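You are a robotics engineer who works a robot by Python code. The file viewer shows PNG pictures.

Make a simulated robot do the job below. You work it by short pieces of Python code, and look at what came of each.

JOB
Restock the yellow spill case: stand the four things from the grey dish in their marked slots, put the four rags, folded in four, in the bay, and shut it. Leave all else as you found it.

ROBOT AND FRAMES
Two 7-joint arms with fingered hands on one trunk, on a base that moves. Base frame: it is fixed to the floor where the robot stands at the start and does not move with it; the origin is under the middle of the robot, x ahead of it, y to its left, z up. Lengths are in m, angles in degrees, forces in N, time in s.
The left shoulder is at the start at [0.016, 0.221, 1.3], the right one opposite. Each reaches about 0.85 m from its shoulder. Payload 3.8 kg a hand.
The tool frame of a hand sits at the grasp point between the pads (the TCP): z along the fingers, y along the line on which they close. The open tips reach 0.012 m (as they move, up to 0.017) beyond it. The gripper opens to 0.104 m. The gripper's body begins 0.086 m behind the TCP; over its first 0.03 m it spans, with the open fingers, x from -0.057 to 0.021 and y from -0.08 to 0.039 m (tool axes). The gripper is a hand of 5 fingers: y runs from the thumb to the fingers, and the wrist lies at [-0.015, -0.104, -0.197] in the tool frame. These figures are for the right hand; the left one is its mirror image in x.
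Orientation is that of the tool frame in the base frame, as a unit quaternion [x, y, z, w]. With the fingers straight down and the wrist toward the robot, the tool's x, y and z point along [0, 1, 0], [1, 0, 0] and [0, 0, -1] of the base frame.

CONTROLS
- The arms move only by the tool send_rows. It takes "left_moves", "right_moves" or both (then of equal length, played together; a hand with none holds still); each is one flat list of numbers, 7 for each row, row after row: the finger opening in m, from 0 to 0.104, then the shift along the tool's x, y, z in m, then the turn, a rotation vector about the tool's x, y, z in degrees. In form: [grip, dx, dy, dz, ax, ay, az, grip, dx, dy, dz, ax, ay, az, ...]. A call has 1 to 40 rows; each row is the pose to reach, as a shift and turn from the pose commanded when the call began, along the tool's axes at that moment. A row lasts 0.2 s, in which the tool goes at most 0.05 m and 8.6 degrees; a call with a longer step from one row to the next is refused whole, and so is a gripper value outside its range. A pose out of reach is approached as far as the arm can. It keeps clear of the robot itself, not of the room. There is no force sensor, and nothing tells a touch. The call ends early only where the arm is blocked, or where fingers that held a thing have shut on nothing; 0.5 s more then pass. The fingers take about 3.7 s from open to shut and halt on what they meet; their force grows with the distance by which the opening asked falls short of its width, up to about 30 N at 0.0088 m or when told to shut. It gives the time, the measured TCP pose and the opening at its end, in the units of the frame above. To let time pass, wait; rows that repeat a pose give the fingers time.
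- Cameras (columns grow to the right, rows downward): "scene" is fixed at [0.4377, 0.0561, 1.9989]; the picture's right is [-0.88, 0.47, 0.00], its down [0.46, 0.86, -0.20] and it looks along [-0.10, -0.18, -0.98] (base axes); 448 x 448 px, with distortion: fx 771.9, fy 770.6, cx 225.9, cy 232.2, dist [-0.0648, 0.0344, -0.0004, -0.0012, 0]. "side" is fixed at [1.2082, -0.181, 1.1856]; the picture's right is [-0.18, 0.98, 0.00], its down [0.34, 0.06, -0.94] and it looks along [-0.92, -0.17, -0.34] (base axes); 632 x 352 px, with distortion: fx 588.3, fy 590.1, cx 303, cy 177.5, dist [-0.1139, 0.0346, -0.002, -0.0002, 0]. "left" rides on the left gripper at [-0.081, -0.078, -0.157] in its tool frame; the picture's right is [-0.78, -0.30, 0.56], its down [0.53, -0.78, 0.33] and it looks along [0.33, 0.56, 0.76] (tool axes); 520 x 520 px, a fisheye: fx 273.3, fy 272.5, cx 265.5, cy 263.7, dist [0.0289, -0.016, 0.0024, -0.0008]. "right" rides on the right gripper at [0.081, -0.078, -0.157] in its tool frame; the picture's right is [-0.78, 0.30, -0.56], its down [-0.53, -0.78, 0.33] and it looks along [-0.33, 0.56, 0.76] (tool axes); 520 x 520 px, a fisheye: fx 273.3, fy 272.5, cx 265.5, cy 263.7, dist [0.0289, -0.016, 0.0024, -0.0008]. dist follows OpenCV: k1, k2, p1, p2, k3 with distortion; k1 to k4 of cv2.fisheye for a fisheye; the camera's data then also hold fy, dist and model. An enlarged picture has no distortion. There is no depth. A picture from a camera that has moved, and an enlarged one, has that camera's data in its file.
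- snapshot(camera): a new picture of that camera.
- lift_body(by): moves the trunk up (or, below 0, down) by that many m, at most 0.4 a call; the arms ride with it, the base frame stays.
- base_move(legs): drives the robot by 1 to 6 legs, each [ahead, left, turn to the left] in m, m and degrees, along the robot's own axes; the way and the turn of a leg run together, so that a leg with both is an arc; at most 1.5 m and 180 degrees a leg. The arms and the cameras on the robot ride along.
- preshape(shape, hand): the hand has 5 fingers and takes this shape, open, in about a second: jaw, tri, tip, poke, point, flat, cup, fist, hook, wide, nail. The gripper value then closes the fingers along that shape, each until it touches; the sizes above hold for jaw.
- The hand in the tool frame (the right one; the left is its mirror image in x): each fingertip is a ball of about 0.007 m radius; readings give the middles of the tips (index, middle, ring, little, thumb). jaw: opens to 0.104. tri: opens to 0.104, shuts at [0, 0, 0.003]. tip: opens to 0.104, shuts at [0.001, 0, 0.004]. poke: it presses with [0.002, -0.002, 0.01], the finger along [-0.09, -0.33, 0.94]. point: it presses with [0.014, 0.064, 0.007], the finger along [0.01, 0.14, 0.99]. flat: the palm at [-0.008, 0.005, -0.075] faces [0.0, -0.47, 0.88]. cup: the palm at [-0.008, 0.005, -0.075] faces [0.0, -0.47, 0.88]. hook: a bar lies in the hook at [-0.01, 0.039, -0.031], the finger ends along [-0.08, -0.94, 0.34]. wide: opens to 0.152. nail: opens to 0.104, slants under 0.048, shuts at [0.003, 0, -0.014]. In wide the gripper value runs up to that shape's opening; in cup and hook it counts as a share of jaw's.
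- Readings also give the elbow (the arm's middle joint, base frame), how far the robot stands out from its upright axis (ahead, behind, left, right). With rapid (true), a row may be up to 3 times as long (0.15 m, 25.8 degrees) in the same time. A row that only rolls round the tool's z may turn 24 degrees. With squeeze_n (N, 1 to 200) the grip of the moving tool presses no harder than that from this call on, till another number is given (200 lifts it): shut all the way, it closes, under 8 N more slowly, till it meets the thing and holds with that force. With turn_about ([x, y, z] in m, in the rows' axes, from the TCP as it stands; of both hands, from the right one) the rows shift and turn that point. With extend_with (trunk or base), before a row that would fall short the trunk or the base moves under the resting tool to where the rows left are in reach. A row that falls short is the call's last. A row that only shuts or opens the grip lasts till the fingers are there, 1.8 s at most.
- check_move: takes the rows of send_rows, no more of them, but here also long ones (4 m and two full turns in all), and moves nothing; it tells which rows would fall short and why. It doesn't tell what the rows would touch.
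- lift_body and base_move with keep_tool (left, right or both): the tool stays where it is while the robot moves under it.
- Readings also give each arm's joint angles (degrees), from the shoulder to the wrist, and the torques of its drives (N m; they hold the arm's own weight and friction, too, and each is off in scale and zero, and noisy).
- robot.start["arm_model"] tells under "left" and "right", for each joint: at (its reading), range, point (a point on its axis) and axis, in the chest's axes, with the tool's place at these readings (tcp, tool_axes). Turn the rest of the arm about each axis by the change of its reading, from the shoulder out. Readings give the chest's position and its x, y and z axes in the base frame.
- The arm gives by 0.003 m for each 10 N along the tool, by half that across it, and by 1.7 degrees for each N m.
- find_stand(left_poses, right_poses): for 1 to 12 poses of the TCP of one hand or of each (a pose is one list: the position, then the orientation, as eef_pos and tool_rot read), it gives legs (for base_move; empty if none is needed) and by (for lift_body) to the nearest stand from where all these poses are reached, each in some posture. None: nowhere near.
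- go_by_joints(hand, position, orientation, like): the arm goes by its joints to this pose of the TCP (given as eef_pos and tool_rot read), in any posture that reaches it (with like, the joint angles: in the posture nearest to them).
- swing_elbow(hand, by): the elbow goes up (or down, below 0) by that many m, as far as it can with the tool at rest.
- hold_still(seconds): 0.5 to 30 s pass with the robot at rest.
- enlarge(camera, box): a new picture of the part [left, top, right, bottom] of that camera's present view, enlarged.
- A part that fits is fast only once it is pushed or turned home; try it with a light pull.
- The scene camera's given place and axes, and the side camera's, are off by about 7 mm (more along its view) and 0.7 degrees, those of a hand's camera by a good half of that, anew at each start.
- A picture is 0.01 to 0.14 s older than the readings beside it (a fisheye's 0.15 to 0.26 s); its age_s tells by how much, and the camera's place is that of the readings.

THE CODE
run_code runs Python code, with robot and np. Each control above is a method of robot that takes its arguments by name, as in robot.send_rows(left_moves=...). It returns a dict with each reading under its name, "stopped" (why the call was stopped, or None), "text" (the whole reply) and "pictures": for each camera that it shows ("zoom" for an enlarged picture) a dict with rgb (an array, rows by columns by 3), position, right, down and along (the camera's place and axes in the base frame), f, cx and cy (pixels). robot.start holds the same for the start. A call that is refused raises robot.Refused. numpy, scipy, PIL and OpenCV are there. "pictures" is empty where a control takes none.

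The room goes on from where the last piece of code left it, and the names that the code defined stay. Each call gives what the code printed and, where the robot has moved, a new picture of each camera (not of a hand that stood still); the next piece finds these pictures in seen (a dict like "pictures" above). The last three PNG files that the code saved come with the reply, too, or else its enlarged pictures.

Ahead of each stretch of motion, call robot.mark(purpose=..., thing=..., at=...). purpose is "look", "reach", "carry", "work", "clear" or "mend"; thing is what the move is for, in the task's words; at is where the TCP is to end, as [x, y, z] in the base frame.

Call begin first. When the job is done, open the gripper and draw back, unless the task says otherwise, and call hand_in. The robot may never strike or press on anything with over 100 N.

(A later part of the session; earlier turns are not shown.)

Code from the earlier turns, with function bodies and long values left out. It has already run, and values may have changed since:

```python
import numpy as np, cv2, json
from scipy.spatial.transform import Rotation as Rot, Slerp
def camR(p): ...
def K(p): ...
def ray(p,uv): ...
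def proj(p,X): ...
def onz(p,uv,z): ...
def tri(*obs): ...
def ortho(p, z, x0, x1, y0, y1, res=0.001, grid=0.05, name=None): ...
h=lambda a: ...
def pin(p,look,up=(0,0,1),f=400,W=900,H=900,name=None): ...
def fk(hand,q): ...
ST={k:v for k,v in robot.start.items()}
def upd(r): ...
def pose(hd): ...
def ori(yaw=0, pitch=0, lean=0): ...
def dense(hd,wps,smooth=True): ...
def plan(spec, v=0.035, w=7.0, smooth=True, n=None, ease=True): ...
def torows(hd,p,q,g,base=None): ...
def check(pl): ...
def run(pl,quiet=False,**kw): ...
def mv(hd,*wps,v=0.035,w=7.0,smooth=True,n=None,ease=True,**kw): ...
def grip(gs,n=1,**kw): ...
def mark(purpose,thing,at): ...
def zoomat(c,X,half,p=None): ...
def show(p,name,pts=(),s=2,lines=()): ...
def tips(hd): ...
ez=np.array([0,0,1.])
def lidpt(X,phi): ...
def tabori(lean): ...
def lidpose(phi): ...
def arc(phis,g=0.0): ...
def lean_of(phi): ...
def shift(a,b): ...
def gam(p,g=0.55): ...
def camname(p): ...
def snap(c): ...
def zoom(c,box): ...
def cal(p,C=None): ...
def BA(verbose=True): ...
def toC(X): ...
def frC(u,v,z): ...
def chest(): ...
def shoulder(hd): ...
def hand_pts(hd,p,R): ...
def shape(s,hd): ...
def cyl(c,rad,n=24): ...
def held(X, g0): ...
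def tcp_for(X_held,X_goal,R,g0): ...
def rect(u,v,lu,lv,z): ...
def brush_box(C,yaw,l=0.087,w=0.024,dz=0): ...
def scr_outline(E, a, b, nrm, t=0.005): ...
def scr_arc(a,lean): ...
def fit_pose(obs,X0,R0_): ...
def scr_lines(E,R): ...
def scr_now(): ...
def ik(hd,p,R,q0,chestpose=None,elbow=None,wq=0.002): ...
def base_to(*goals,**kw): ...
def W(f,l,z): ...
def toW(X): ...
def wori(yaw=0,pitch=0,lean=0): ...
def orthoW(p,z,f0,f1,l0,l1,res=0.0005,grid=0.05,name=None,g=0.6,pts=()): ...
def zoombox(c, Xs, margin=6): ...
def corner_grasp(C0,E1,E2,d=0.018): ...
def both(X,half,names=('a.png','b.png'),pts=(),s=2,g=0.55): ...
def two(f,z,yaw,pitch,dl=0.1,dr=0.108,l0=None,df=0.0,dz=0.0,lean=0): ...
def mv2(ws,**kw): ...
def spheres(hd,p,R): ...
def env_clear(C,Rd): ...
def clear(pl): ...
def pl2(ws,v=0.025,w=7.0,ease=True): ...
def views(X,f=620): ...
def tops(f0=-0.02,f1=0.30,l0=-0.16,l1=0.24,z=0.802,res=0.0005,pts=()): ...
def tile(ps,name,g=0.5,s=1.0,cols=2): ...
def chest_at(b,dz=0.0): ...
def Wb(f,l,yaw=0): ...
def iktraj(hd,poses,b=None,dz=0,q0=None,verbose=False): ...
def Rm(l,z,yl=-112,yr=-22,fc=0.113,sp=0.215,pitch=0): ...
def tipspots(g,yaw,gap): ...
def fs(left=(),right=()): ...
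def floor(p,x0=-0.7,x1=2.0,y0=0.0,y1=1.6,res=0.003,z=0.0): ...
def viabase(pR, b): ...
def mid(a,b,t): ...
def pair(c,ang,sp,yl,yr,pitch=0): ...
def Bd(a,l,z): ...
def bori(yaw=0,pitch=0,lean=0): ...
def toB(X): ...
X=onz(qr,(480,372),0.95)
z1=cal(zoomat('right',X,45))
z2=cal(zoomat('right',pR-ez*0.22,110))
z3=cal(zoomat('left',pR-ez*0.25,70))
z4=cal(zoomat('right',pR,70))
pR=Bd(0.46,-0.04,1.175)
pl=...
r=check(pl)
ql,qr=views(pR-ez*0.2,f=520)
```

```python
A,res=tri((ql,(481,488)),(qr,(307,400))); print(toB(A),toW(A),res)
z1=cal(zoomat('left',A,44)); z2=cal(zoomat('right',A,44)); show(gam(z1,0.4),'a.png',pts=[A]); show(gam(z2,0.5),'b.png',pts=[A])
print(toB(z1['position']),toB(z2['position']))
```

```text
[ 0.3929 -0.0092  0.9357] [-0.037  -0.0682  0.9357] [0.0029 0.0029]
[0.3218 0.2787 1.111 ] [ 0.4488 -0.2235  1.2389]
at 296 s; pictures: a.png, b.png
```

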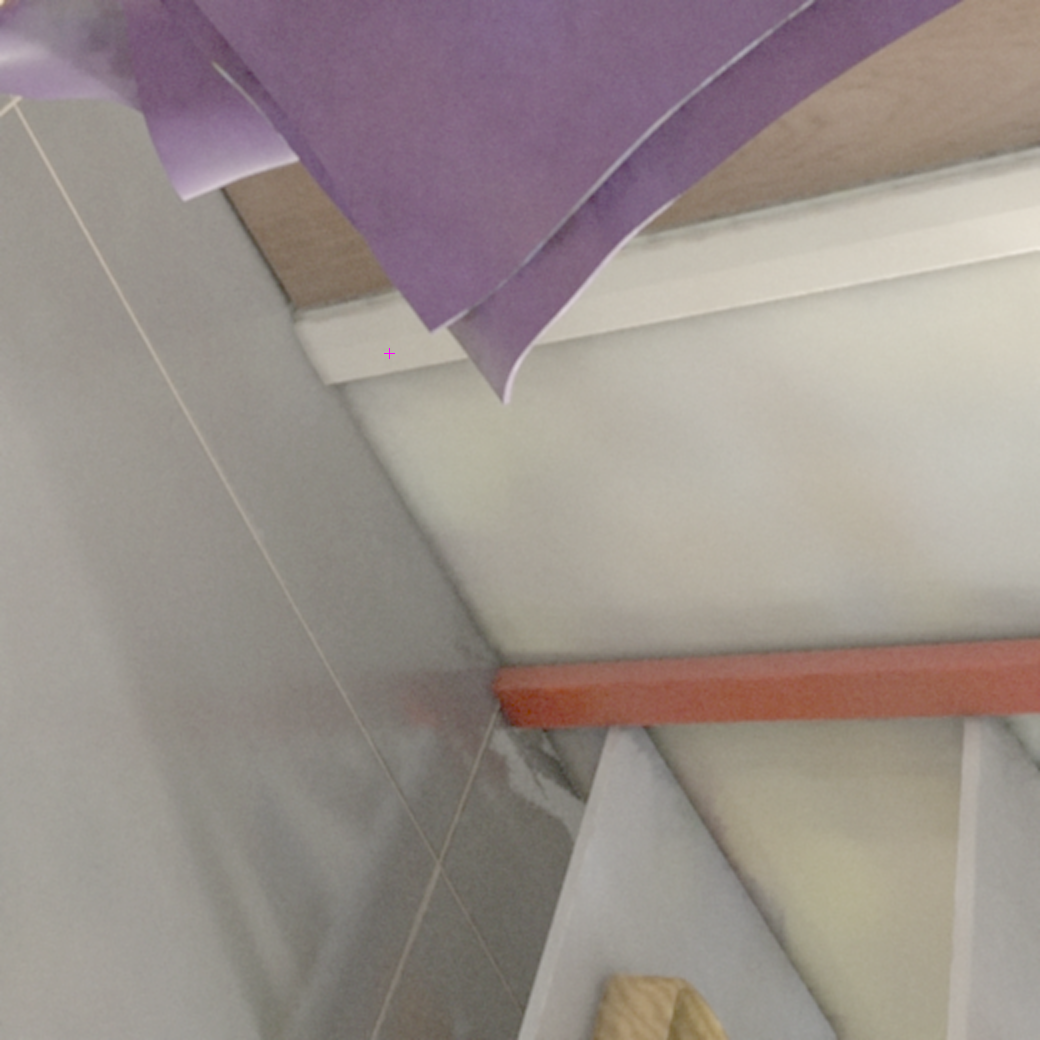

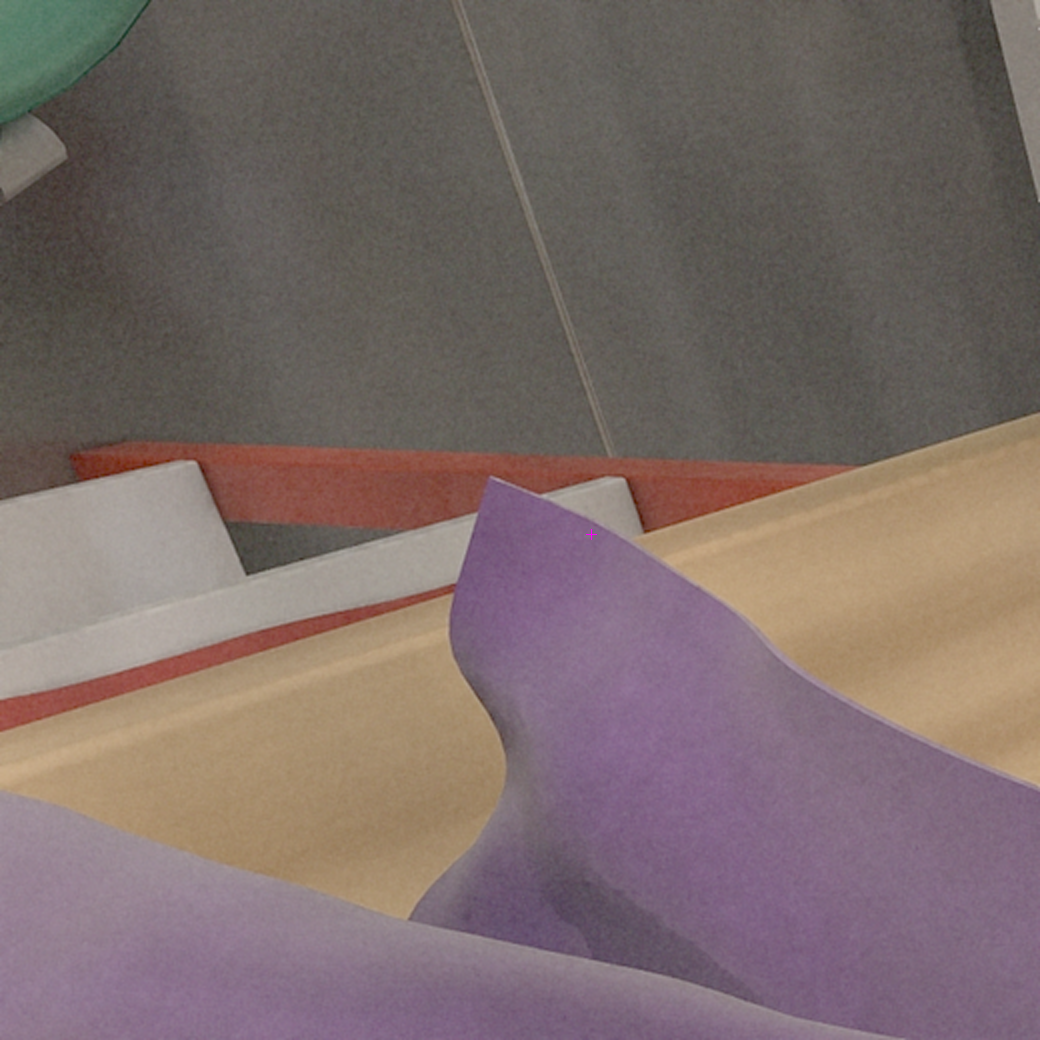

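```python
upd(robot.hold_still(seconds=2.0))
z1=cal(zoomat('left',A+ez*0.02,50)); z2=cal(zoomat('right',A+ez*0.02,50)); z1b=cal(zoomat('left',A+ez*0.02,50))
print(np.abs(z1['rgb'].astype(float)-z1b['rgb']).mean())
show(gam(z1,0.4),'a.png',pts=[A]); show(gam(z2,0.5),'b.png',pts=[A])
```

```text
2.1639792899408286
at 299 s; pictures: scene, side, a.png, b.png
```

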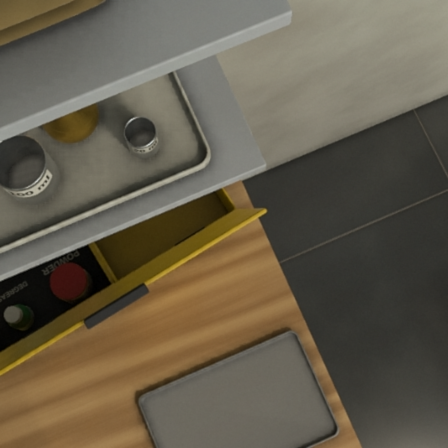

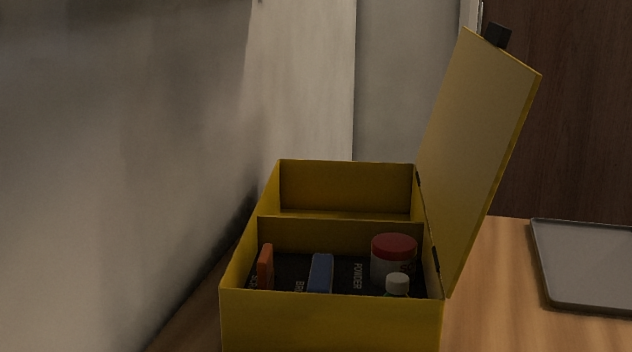

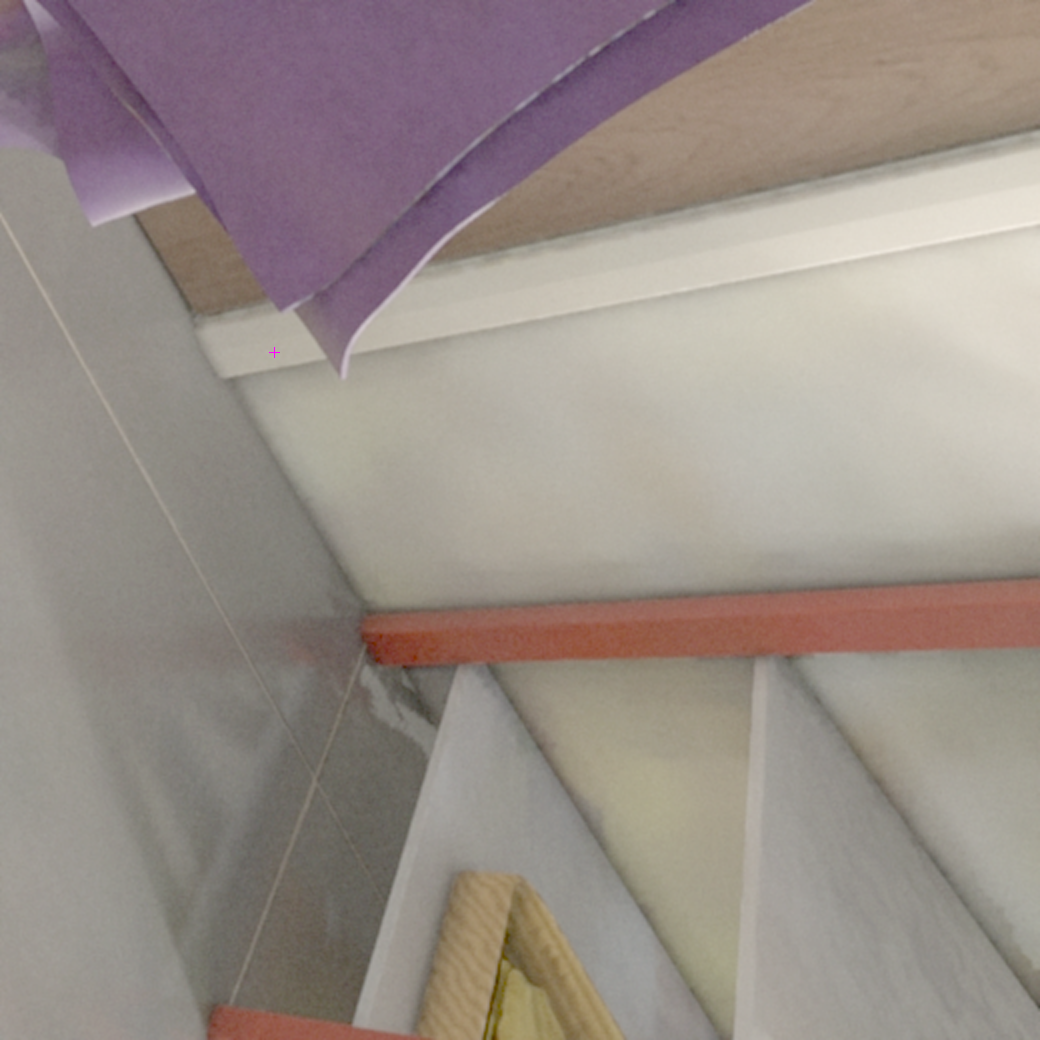

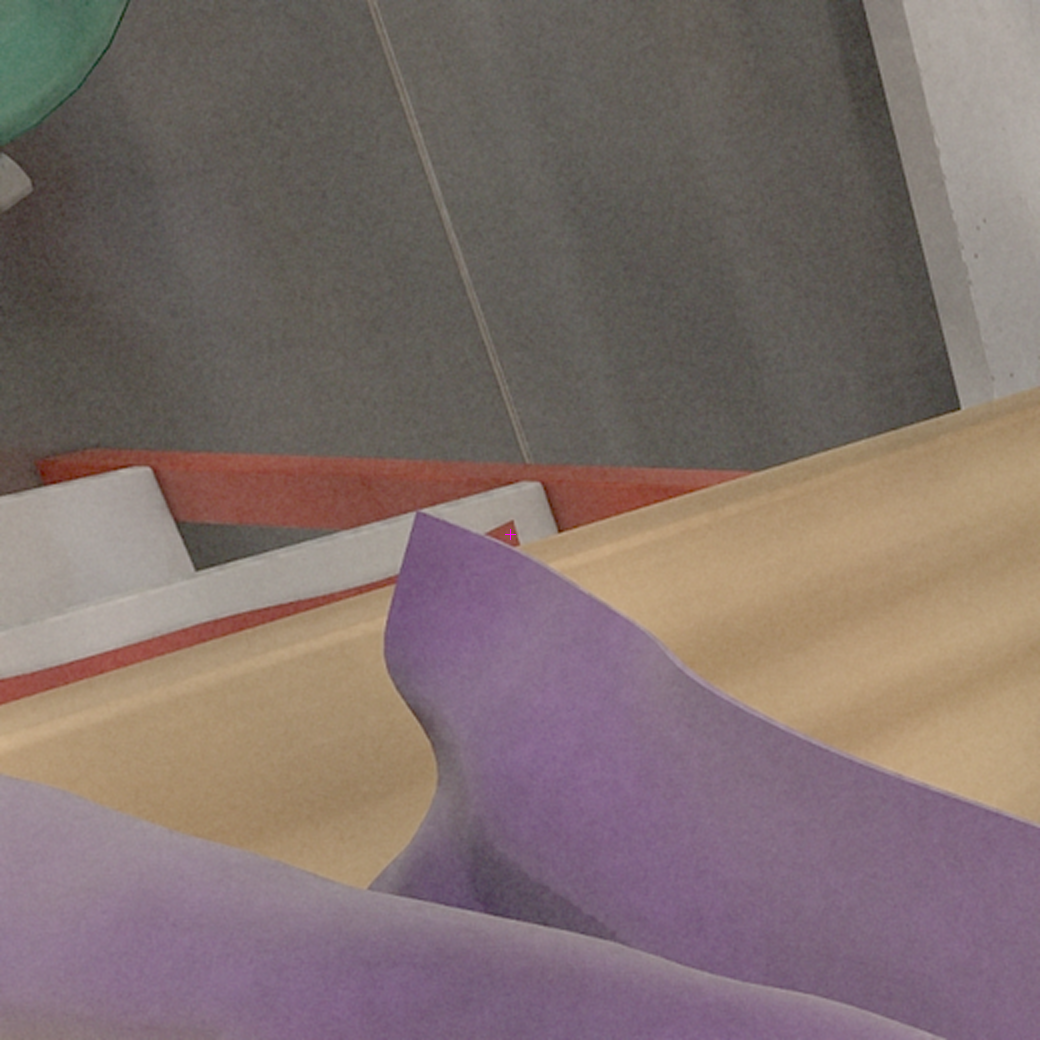

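```python
A,res=tri((z1,h((344,377))),(z2,h((418,512)))); print(toB(A),res,np.linalg.norm(A-pose('right')[0]))
def epi(p1,uv,p2,curve):
    # point on p2's polyline that best meets the ray of uv
    c=np.array(curve,float); pp=np.vstack([np.linspace(c[i],c[i+1],30) for i in range(len(c)-1)])
    o=[tri((p1,h(uv)),(p2,h(q))) for q in pp]; i=int(np.argmin([r[0] for X,r in o])); return o[i]
for uv in [(400,287),(470,218),(600,128),(800,5)]:
    X,r_=epi(z1,uv,z2,[(418,512),(545,558),(650,632),(700,682),(850,760),(1040,825)]); print(uv,toB(X),r_)
dC=ray(z1,h((281,311))); p0=pose('right')[0]
for t in (0.28,0.3,0.32,0.34): X=z1['position']+dC*t; print('C?',t,toB(X),round(np.linalg.norm(X-p0),3),(proj(z2,X)*2).round(0))
```

```text
[ 0.3928 -0.0262  0.9383] [0.0018 0.0018] 0.24650880308824674
(400, 287) [ 0.4008 -0.0171  0.9616] [0. 0.]
(470, 218) [ 0.4086 -0.0165  0.9802] [0. 0.]
(600, 128) [ 0.4188 -0.0222  1.0073] [0.0001 0.0001]
(800, 5) [ 0.4281 -0.0207  1.0468] [0. 0.]
C? 0.28 [0.3847 0.044  0.9717] 0.233 [934. 592.]
C? 0.3 [0.3892 0.0272 0.9618] 0.235 [815. 586.]
C? 0.32 [0.3937 0.0105 0.9518] 0.238 [686. 579.]
C? 0.34 [ 0.3982 -0.0063  0.9419] 0.244 [547. 573.]
at 299 s; pictures: none, as the robot has not moved
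```

```python
p0,R0=pose('right'); Rz=Rot.from_euler('z',-70,degrees=True); pR=Bd(0.47,-0.05,1.175)
Ap=pR+Rz.apply(A-p0); print(toB(Ap),toW(Ap))
pL=Ap+Bd(-0.005,0.075,0.015)-Bd(0,0,0)
pl=plan({'right':[(pR,Rz*R0,0.0)],'left':[(pL,bori(5,0,78),0.035)]},v=0.015,w=5.0)
clear(pl); r=check(pl)
if 'every row' in r['text']:
    mark('reach','purple rag corner',pL); run(pl); upd(robot.hold_still(seconds=1.5))
z1=cal(zoomat('left',Ap,60)); z2=cal(zoomat('right',Ap,60))
show(gam(z1,0.4),'a.png',pts=[Ap]); show(gam(z2,0.5),'b.png',pts=[Ap])
```

```text
[0.4604 0.0175 0.9381] [ 0.034  -0.0838  0.9381]
clear {'lid': 0.221, 'shelf': 0.289, 'wall': 0.465, 'case': 0.251, 'hands': 0.238}
every row is in reach
left fingertips at the last pose, as now bent (base frame): [[0.83, 0.104, 0.953], [0.894, 0.109, 0.955], [0.906, 0.106, 0.94], [0.914, 0.102, 0.931], [0.871, 0.165, 0.953]]
right fingertips at the last pose, as now bent (base frame): [[0.732, 0.21, 1.171], [0.753, 0.233, 1.223], [0.747, 0.23, 1.239], [0.742, 0.227, 1.251], [0.719, 0.215, 1.175]]
right rows 16 at [0.7321 0.2094 1.1749] err mm [-0.1 -0.3 -0.1] deg 0.3 grip 0.0 elbow [0.585, 0.6428, 1.2631] q [87.7, 52.4, -74.0, 127.2, 61.5, -58.9, -13.5]
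left rows 16 at [0.8528 0.1326 0.954 ] err mm [-0.3 -0.4  0.9] deg 0.5 grip 0.0348 elbow [1.3231, 0.3281, 1.0021] q [-6.5, 24.7, -8.0, 104.0, 94.5, -35.6, 8.7]
at 305 s; pictures: scene, right, left, side, a.png, b.png
```

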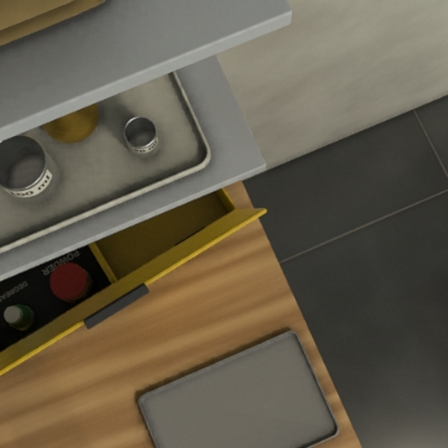

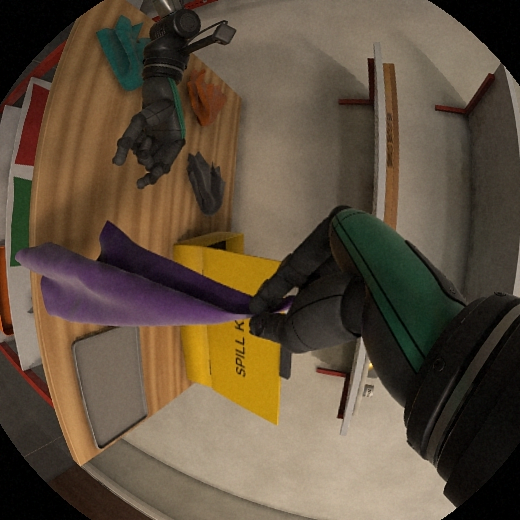

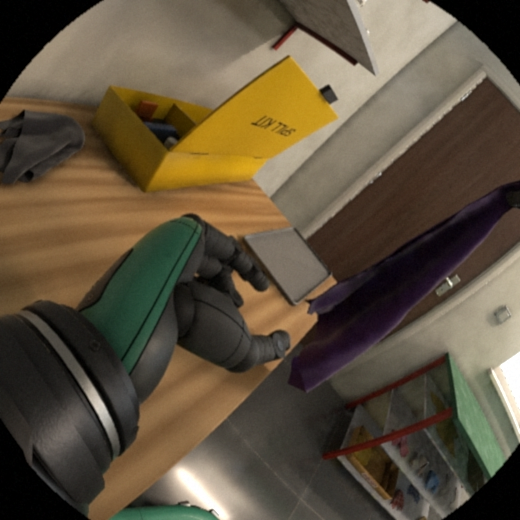

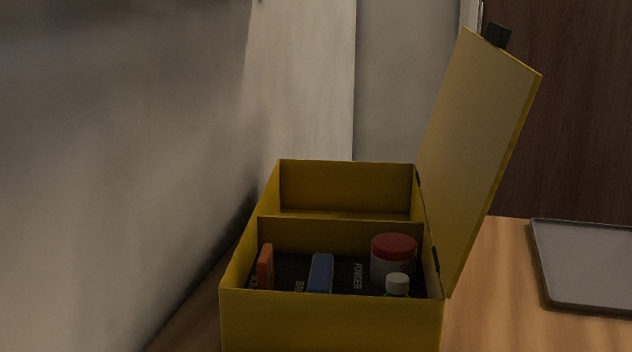

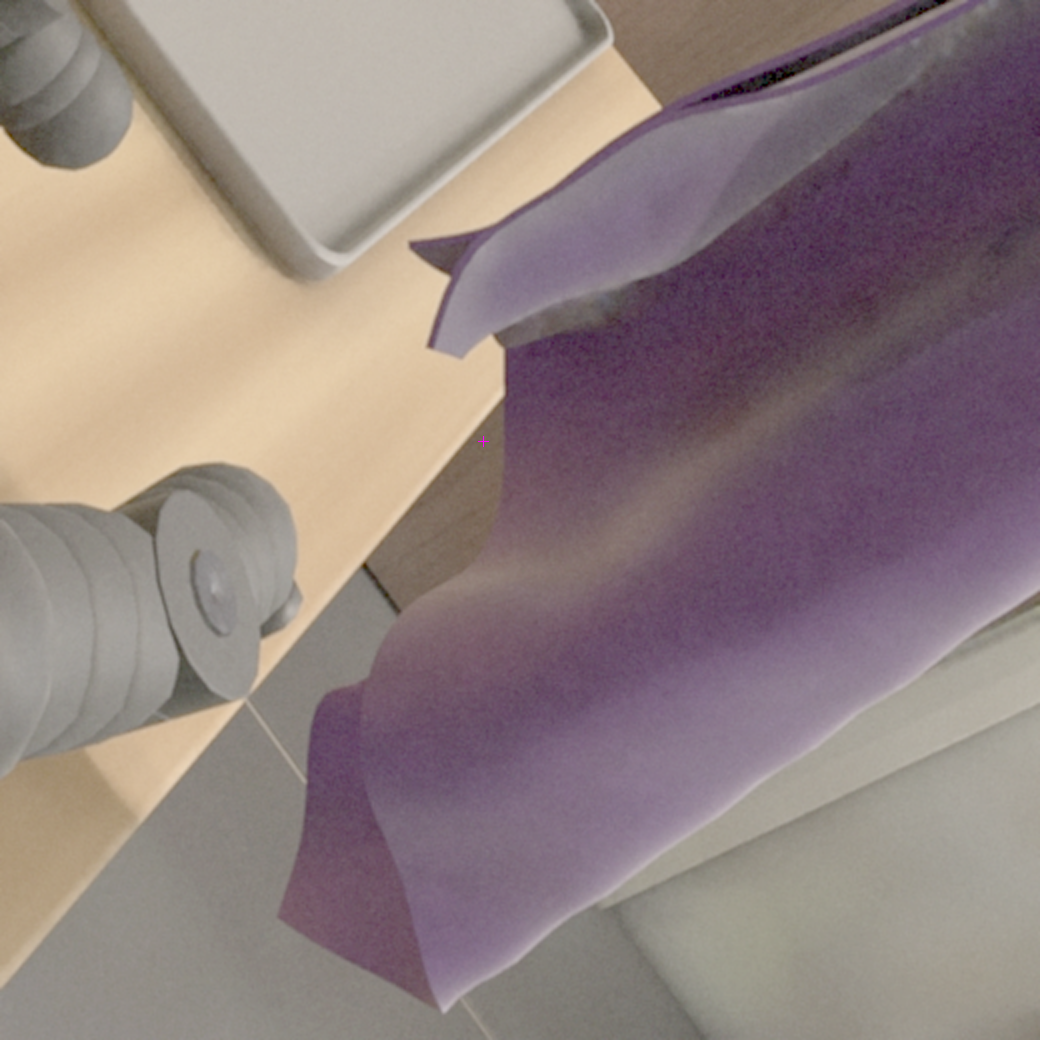

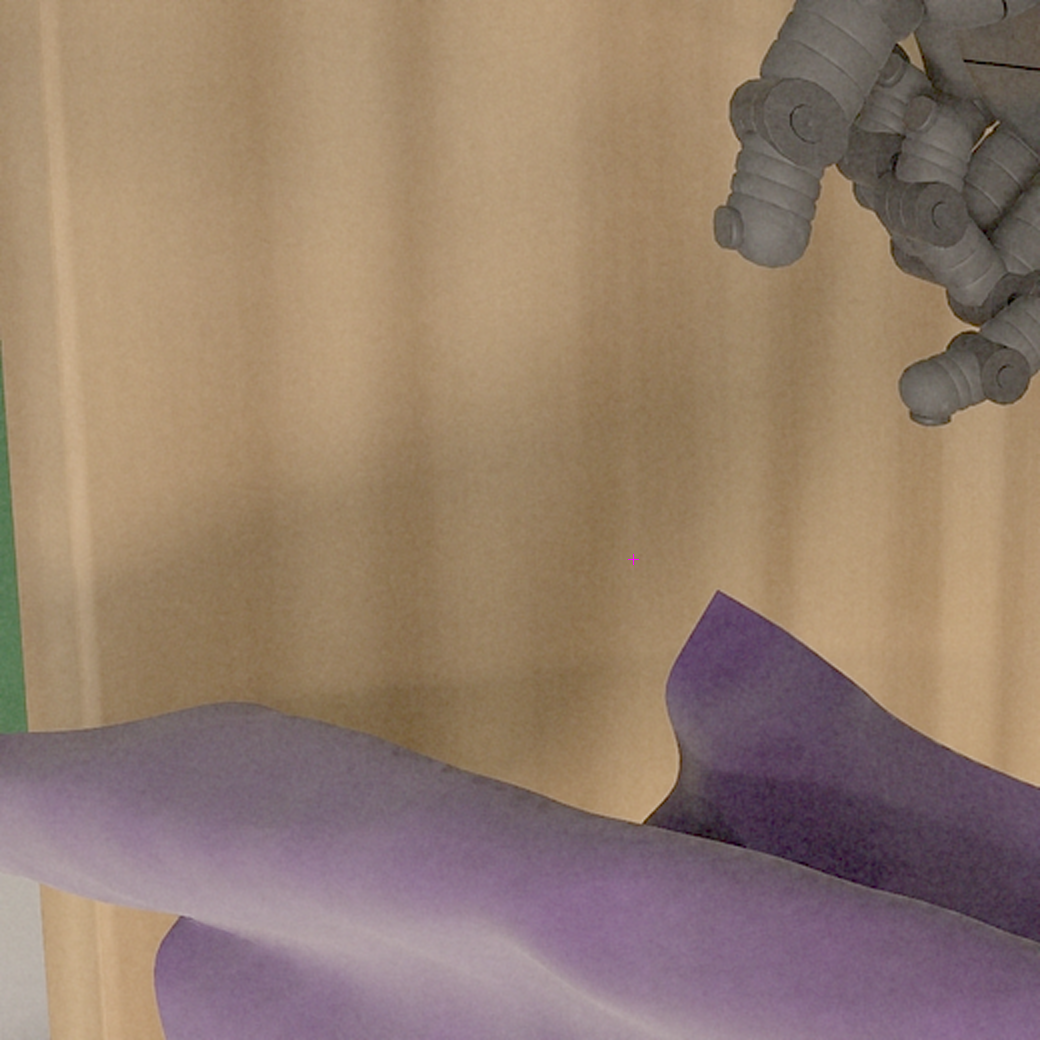

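```python
A,res=tri((z1,h((428,347))),(z2,h((719,591)))); print(toB(A),res,np.linalg.norm(A-pose('right')[0]))
pl_,Rl=pose('left'); T=lambda X:Rl.inv().apply(np.array(X)-pl_).round(4)
print('A tool',T(A),'cam',T(z1['position']))
for uv in [(445,295),(478,245),(560,190),(680,110)]:
    X,r_=epi(z1,uv,z2,[(719,591),(800,645),(880,712),(950,750),(1040,787)]); print(uv,toB(X),T(X),r_)
dC=ray(z1,h((410,245)))
for t in (0.25,0.26,0.27,0.28): X=z1['position']+dC*t; print('C?',t,toB(X),T(X),round(np.linalg.norm(X-pose('right')[0]),3),(proj(z2,X)*2).round(0))
z1=cal(zoomat('left',A,44)); z2=cal(zoomat('right',A,44)); tile([z1,z2],'a.png',g=0.42); print(proj(z1,A),proj(z2,A))
```

```text
[0.475  0.0221 0.9397] [0.0027 0.0027] 0.245998455279703
A tool [-0.0012  0.0124  0.0736] cam [-0.081  -0.082  -0.1624]
(445, 295) [0.4775 0.0216 0.9431] [-0.0047  0.0149  0.0736] [0.0001 0.    ]
(478, 245) [0.4818 0.0197 0.9491] [-0.011   0.0189  0.0745] [0.0001 0.0001]
(560, 190) [0.4835 0.0157 0.9605] [-0.0231  0.0203  0.0762] [0.0001 0.0001]
(680, 110) [0.4873 0.0088 0.9765] [-0.0403  0.0233  0.08  ] [0.0001 0.0001]
C? 0.25 [0.4765 0.0377 0.9507] [-0.0088  0.0153  0.0562] 0.241 [783. 536.]
C? 0.26 [0.4811 0.0301 0.9461] [-0.0059  0.0192  0.065 ] 0.243 [766. 575.]
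C? 0.27 [0.4857 0.0226 0.9414] [-0.003   0.0231  0.0737] 0.245 [750. 613.]
C? 0.28 [0.4903 0.015  0.9367] [-0.0001  0.027   0.0824] 0.248 [734. 651.]
[247.2044 227.5349] [294.7585 270.0399]
at 305 s; pictures: a.png
```

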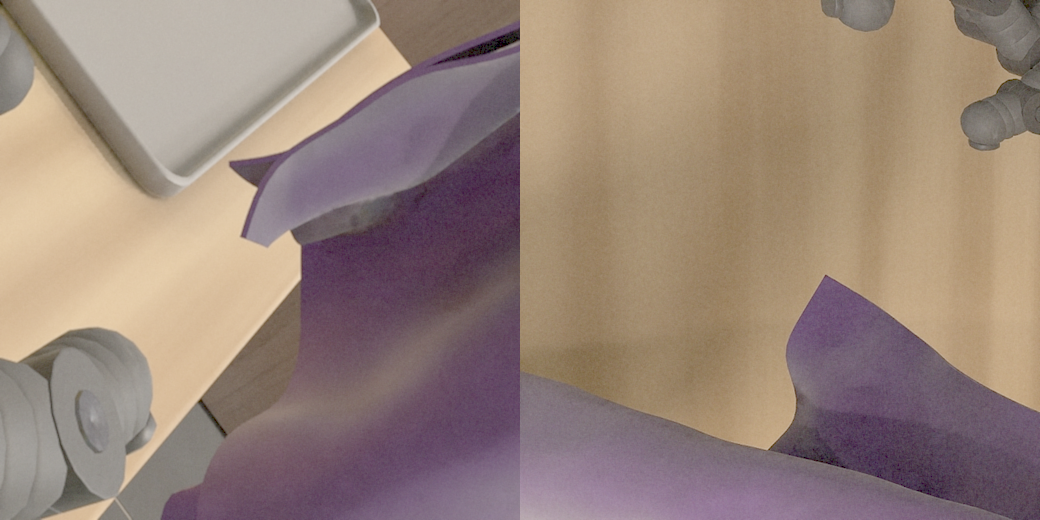

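```python
Z1=z1; PL0,RL0=pose('left')
mv('left',(PL0+RL0.apply([0.012,0.0,0.048]),RL0,0.02),v=0.012)
z1=cal(zoomat('left',A,44)); z2=cal(zoomat('right',A,44)); tp=tips('left')[[0,4]]
show(gam(z1,0.42),'a.png',pts=[*tp,A]); show(gam(Z1,0.42),'b.png'); show(gam(z2,0.5),'c.png',pts=[*tp,A]); print(ST['left_fingertips'])
```

```text
left rows 6 at [0.8154 0.1567 0.9323] err mm [-0.4  0.1  0.1] deg 0.0 grip 0.0197 elbow [1.2981, 0.336, 0.9919] q [-4.1, 20.0, -13.3, 100.3, 90.5, -32.1, 7.3]
[[-0.0016, 0.0155, 0.0041], [0.0093, -0.004, -0.0479], [0.0253, -0.0077, -0.057], [0.0372, -0.0079, -0.0625], [-0.0006, -0.0171, 0.0036]]
at 307 s; pictures: scene, left, side, a.png, b.png, c.png
```

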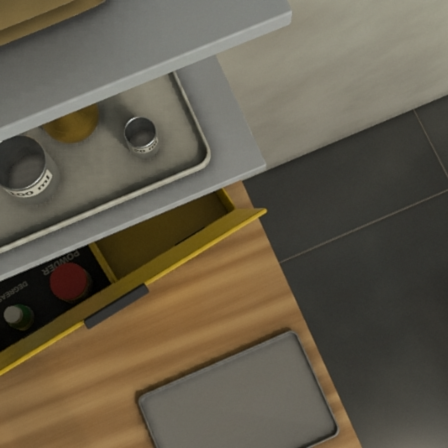

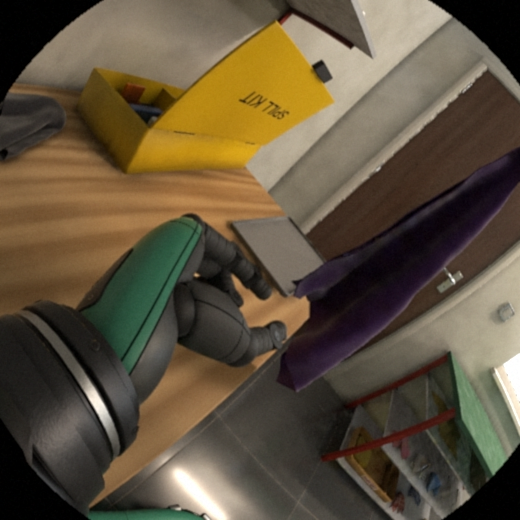

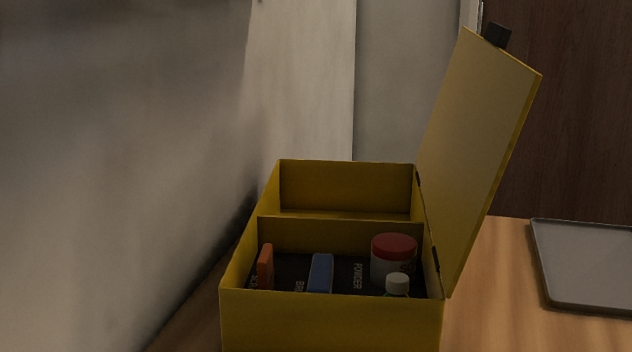

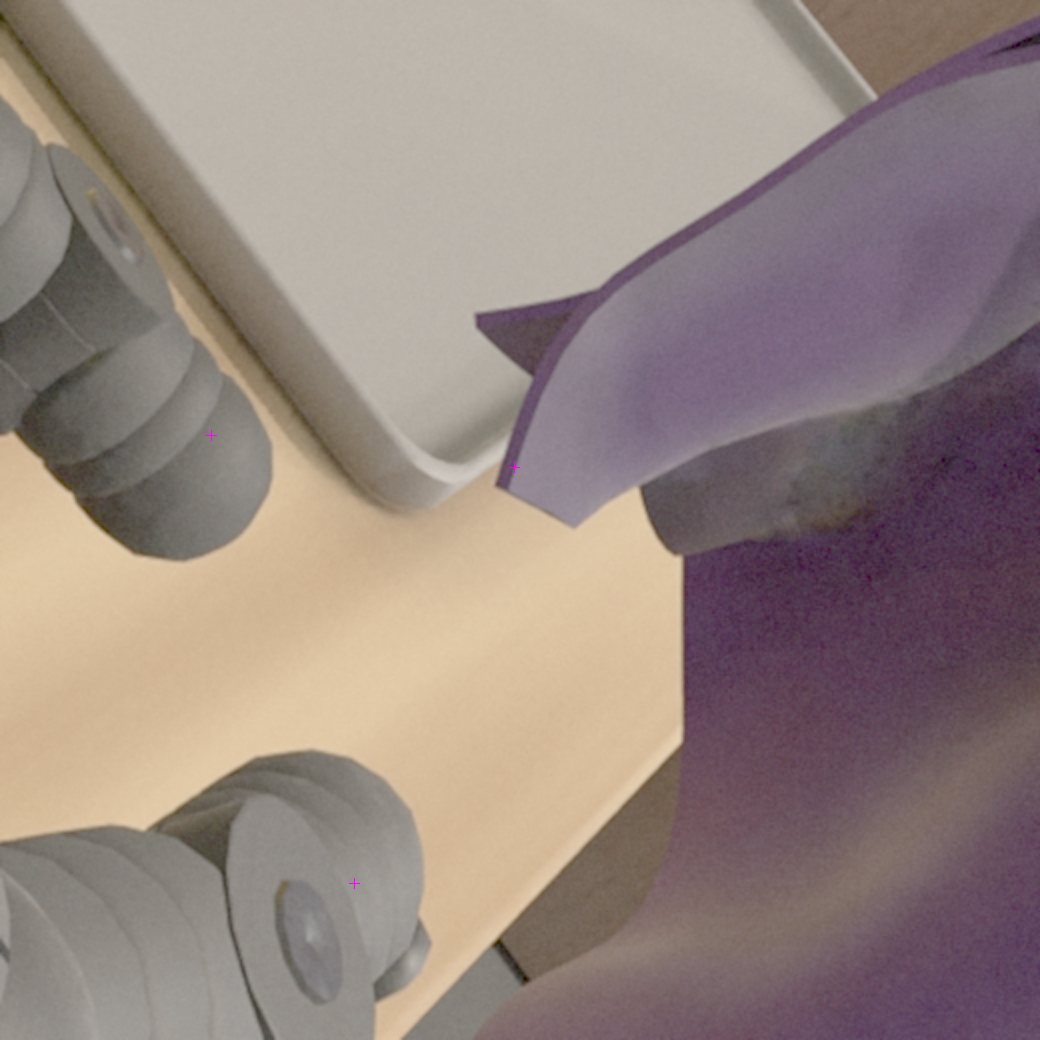

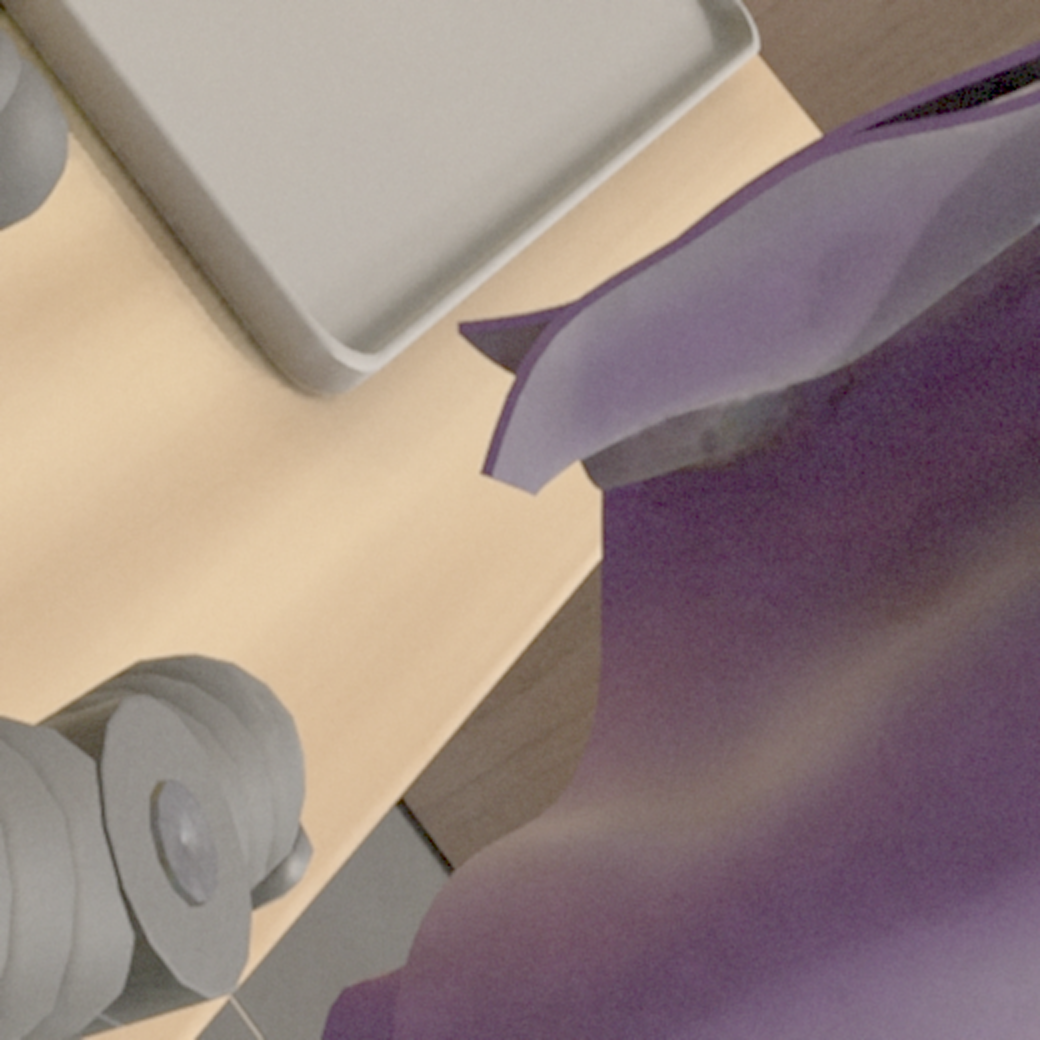

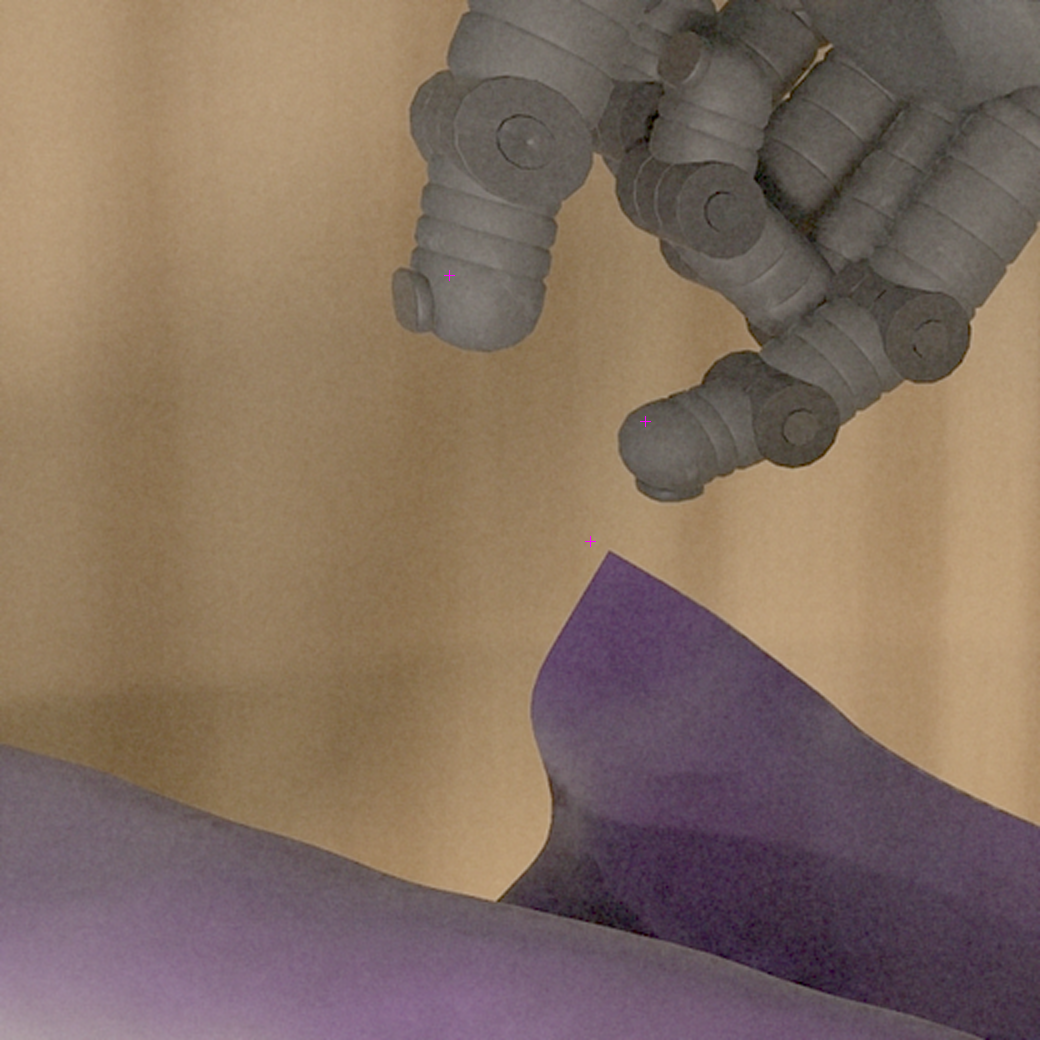

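```python
pl_,Rl=pose('left')
A2,r1=tri((z1,h((498,486))),(Z1,h((484,472)))); C2,r2=tri((z1,h((476,316))),(Z1,h((460,325))))
print('A',T(A2),r1,'C',T(C2),r2)
I2,r3=tri((z1,h((180,468))),(z2,h((668,445)))); Th2,r4=tri((z1,h((322,852))),(z2,h((483,297)))); A3,r5=tri((z1,h((498,486))),(z2,h((610,551))))
print('index',T(I2),r3,'thumb',T(Th2),r4,'A',T(A3),r5)
dC=ray(z1,h((476,316))); dA=np.linalg.norm(A3-z1['position'])
for dt in (0,0.005,0.01): print('C',T(z1['position']+dC*(dA+dt)))
```

```text
A [-0.0133  0.0092  0.02  ] [0.0002 0.0002] C [-0.0154  0.0238  0.024 ] [0.0002 0.0002]
index [0.0008 0.0183 0.0055] [0.0031 0.0031] thumb [ 0.0001 -0.0132  0.0034] [0.0013 0.0013] A [-0.0122  0.0136  0.0254] [0.002 0.002]
C [-0.016   0.0224  0.022 ]
C [-0.0145  0.0248  0.0261]
C [-0.0131  0.0272  0.0303]
at 307 s; pictures: none, as the robot has not moved
```

```python
g=pl_+Rl.apply([-0.027,0.001,0.036])
mark('reach','purple rag corner',g)
mv('left',(pl_+Rl.apply([-0.012,0.001,0.019]),Rl,0.02),(g,Rl,0.02),v=0.007)
z1=cal(zoomat('left',g,44)); z2=cal(zoomat('right',g,44)); show(gam(z1,0.42),'a.png'); show(gam(z2,0.45),'b.png')
```

```text
left rows 8 at [0.7807 0.1779 0.9517] err mm [ 0.2 -0.   0.5] deg 0.0 grip 0.0209 elbow [1.2812, 0.3332, 0.9889] q [-1.3, 18.2, -18.3, 102.6, 79.2, -28.8, 18.4]
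at 310 s; pictures: scene, left, side, a.png, b.png
```

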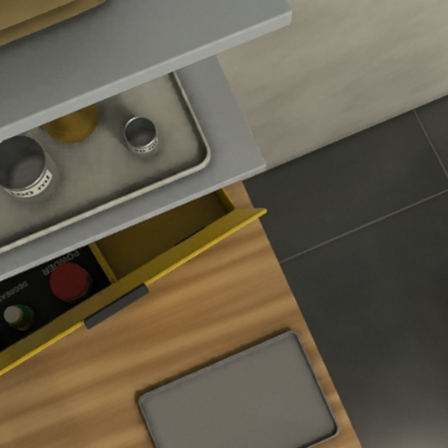

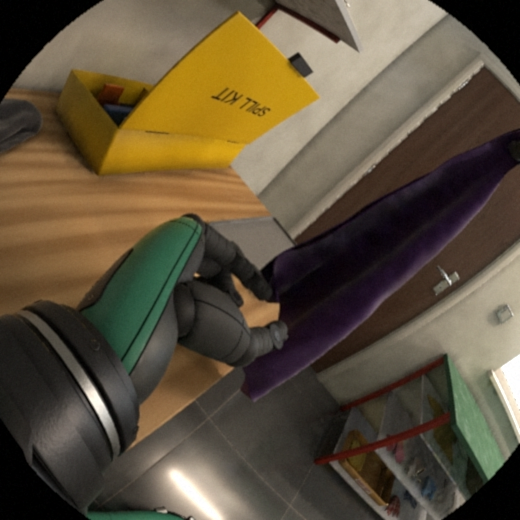

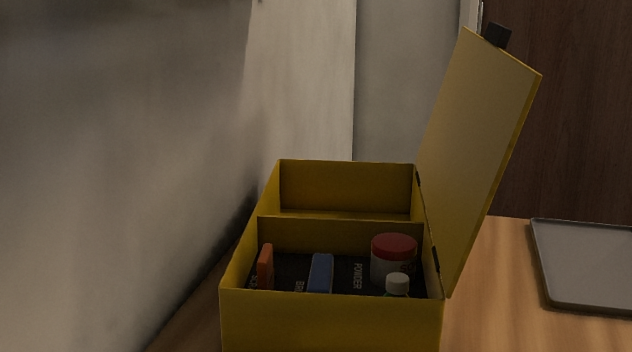

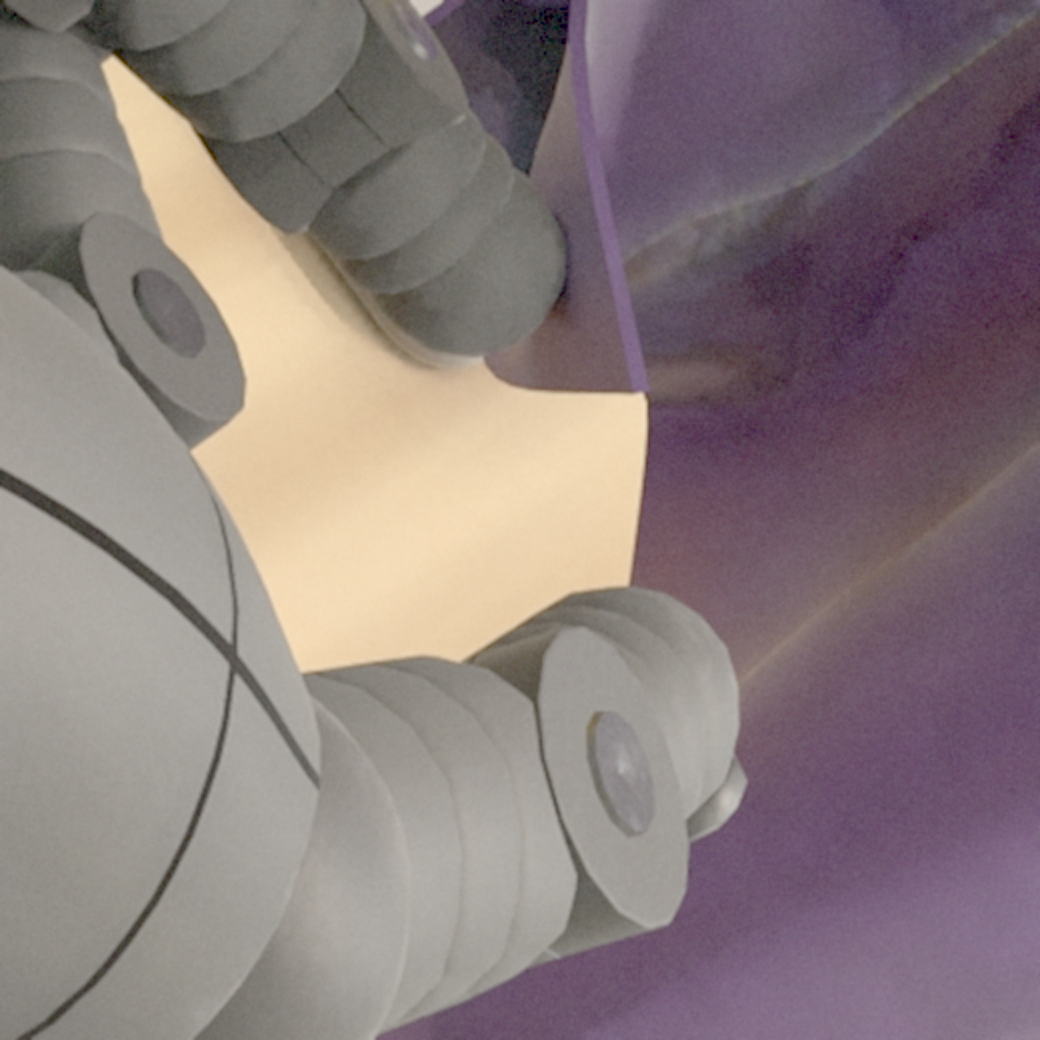

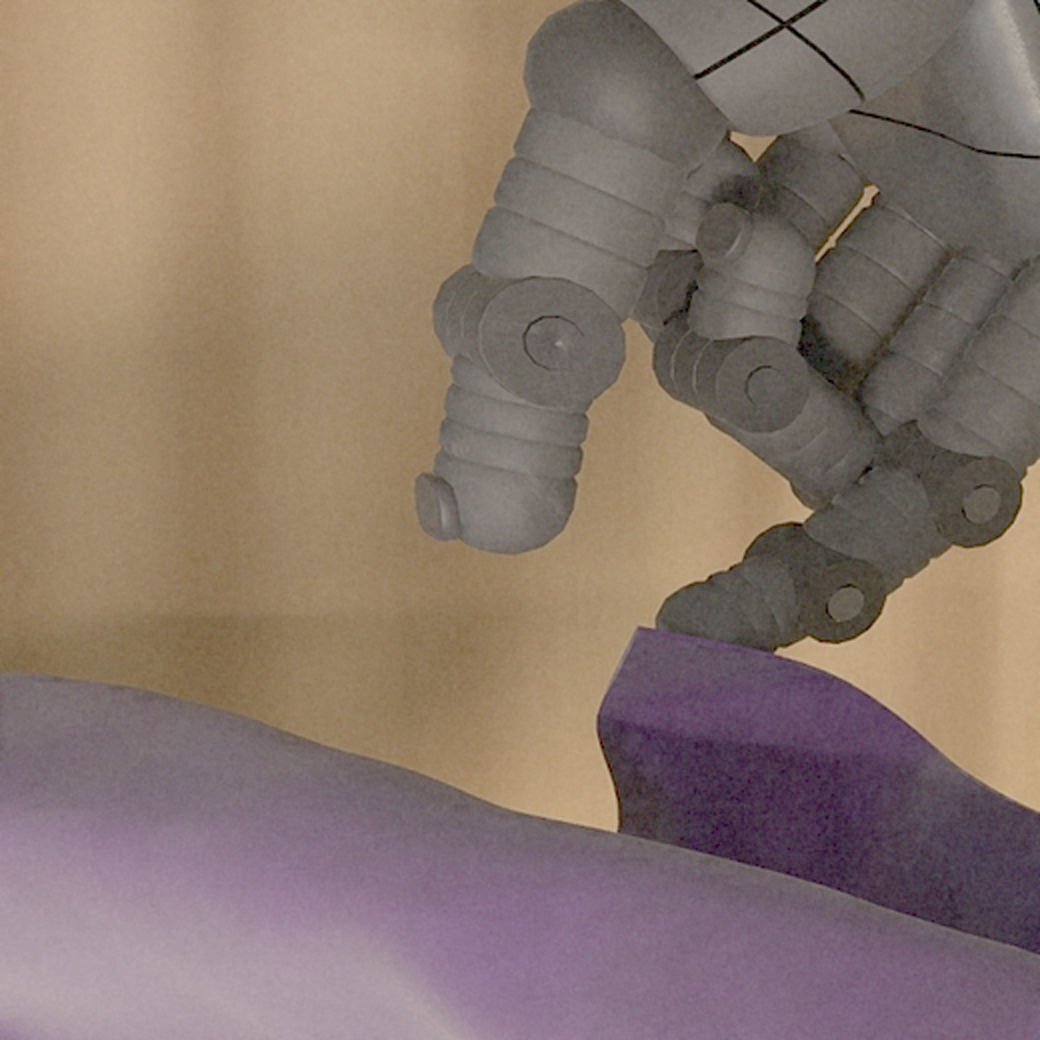

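```python
pl_,Rl=pose('left'); p0,R0=pose('right')
Itool=lambda gp:np.array([-0.0016,gp/2+0.0055,0.004])
I0=pl_+Rl.apply(Itool(0.021)); wsl=[];wsr=[]
for t in (0.33,0.67,1.0):
    gp=0.021+0.011*min(1,t*1.5); Rn=Rot.from_euler('z',38*t,degrees=True)*Rl
    I=I0+Rl.apply([0,-0.005,0.002])*t; wsl.append((I-Rn.apply(Itool(gp)),Rn,gp))
    Rz=Rot.from_euler('z',-22*t,degrees=True); wsr.append((I0+Rz.apply(p0-I0),Rz*R0,0.0))
pl=plan({'left':wsl,'right':wsr},v=0.01,w=4.0); clear(pl); r=check(pl)
if 'every row' in r['text']: run(pl)
g=pose('left')[0]
z1=cal(zoomat('left',g,44)); z2=cal(zoomat('right',g,44)); show(gam(z1,0.42),'a.png'); show(gam(z2,0.45),'b.png')
```

```text
clear {'lid': 0.218, 'shelf': 0.314, 'wall': 0.541, 'case': 0.251, 'hands': 0.131}
every row is in reach
left fingertips at the last pose, as now bent (base frame): [[0.77, 0.177, 0.95], [0.819, 0.202, 0.952], [0.831, 0.206, 0.938], [0.839, 0.208, 0.928], [0.768, 0.212, 0.95]]
right fingertips at the last pose, as now bent (base frame): [[0.751, 0.22, 1.171], [0.779, 0.234, 1.224], [0.772, 0.234, 1.239], [0.766, 0.233, 1.251], [0.741, 0.23, 1.175]]
left rows 11 at [0.7718 0.1948 0.9509] err mm [-0.   1.  -0.4] deg 0.2 grip 0.0326 elbow [1.2799, 0.3841, 0.9828] q [-8.1, 13.4, -38.0, 110.5, -61.6, -33.9, 150.2]
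right rows 11 at [0.751  0.2202 1.1751] err mm [0.3 0.3 0.2] deg 0.2 grip 0.0 elbow [0.596, 0.584, 1.27] q [90.3, 40.7, -76.6, 129.9, 46.0, -82.6, 15.5]
at 315 s; pictures: scene, right, left, side, a.png, b.png
```

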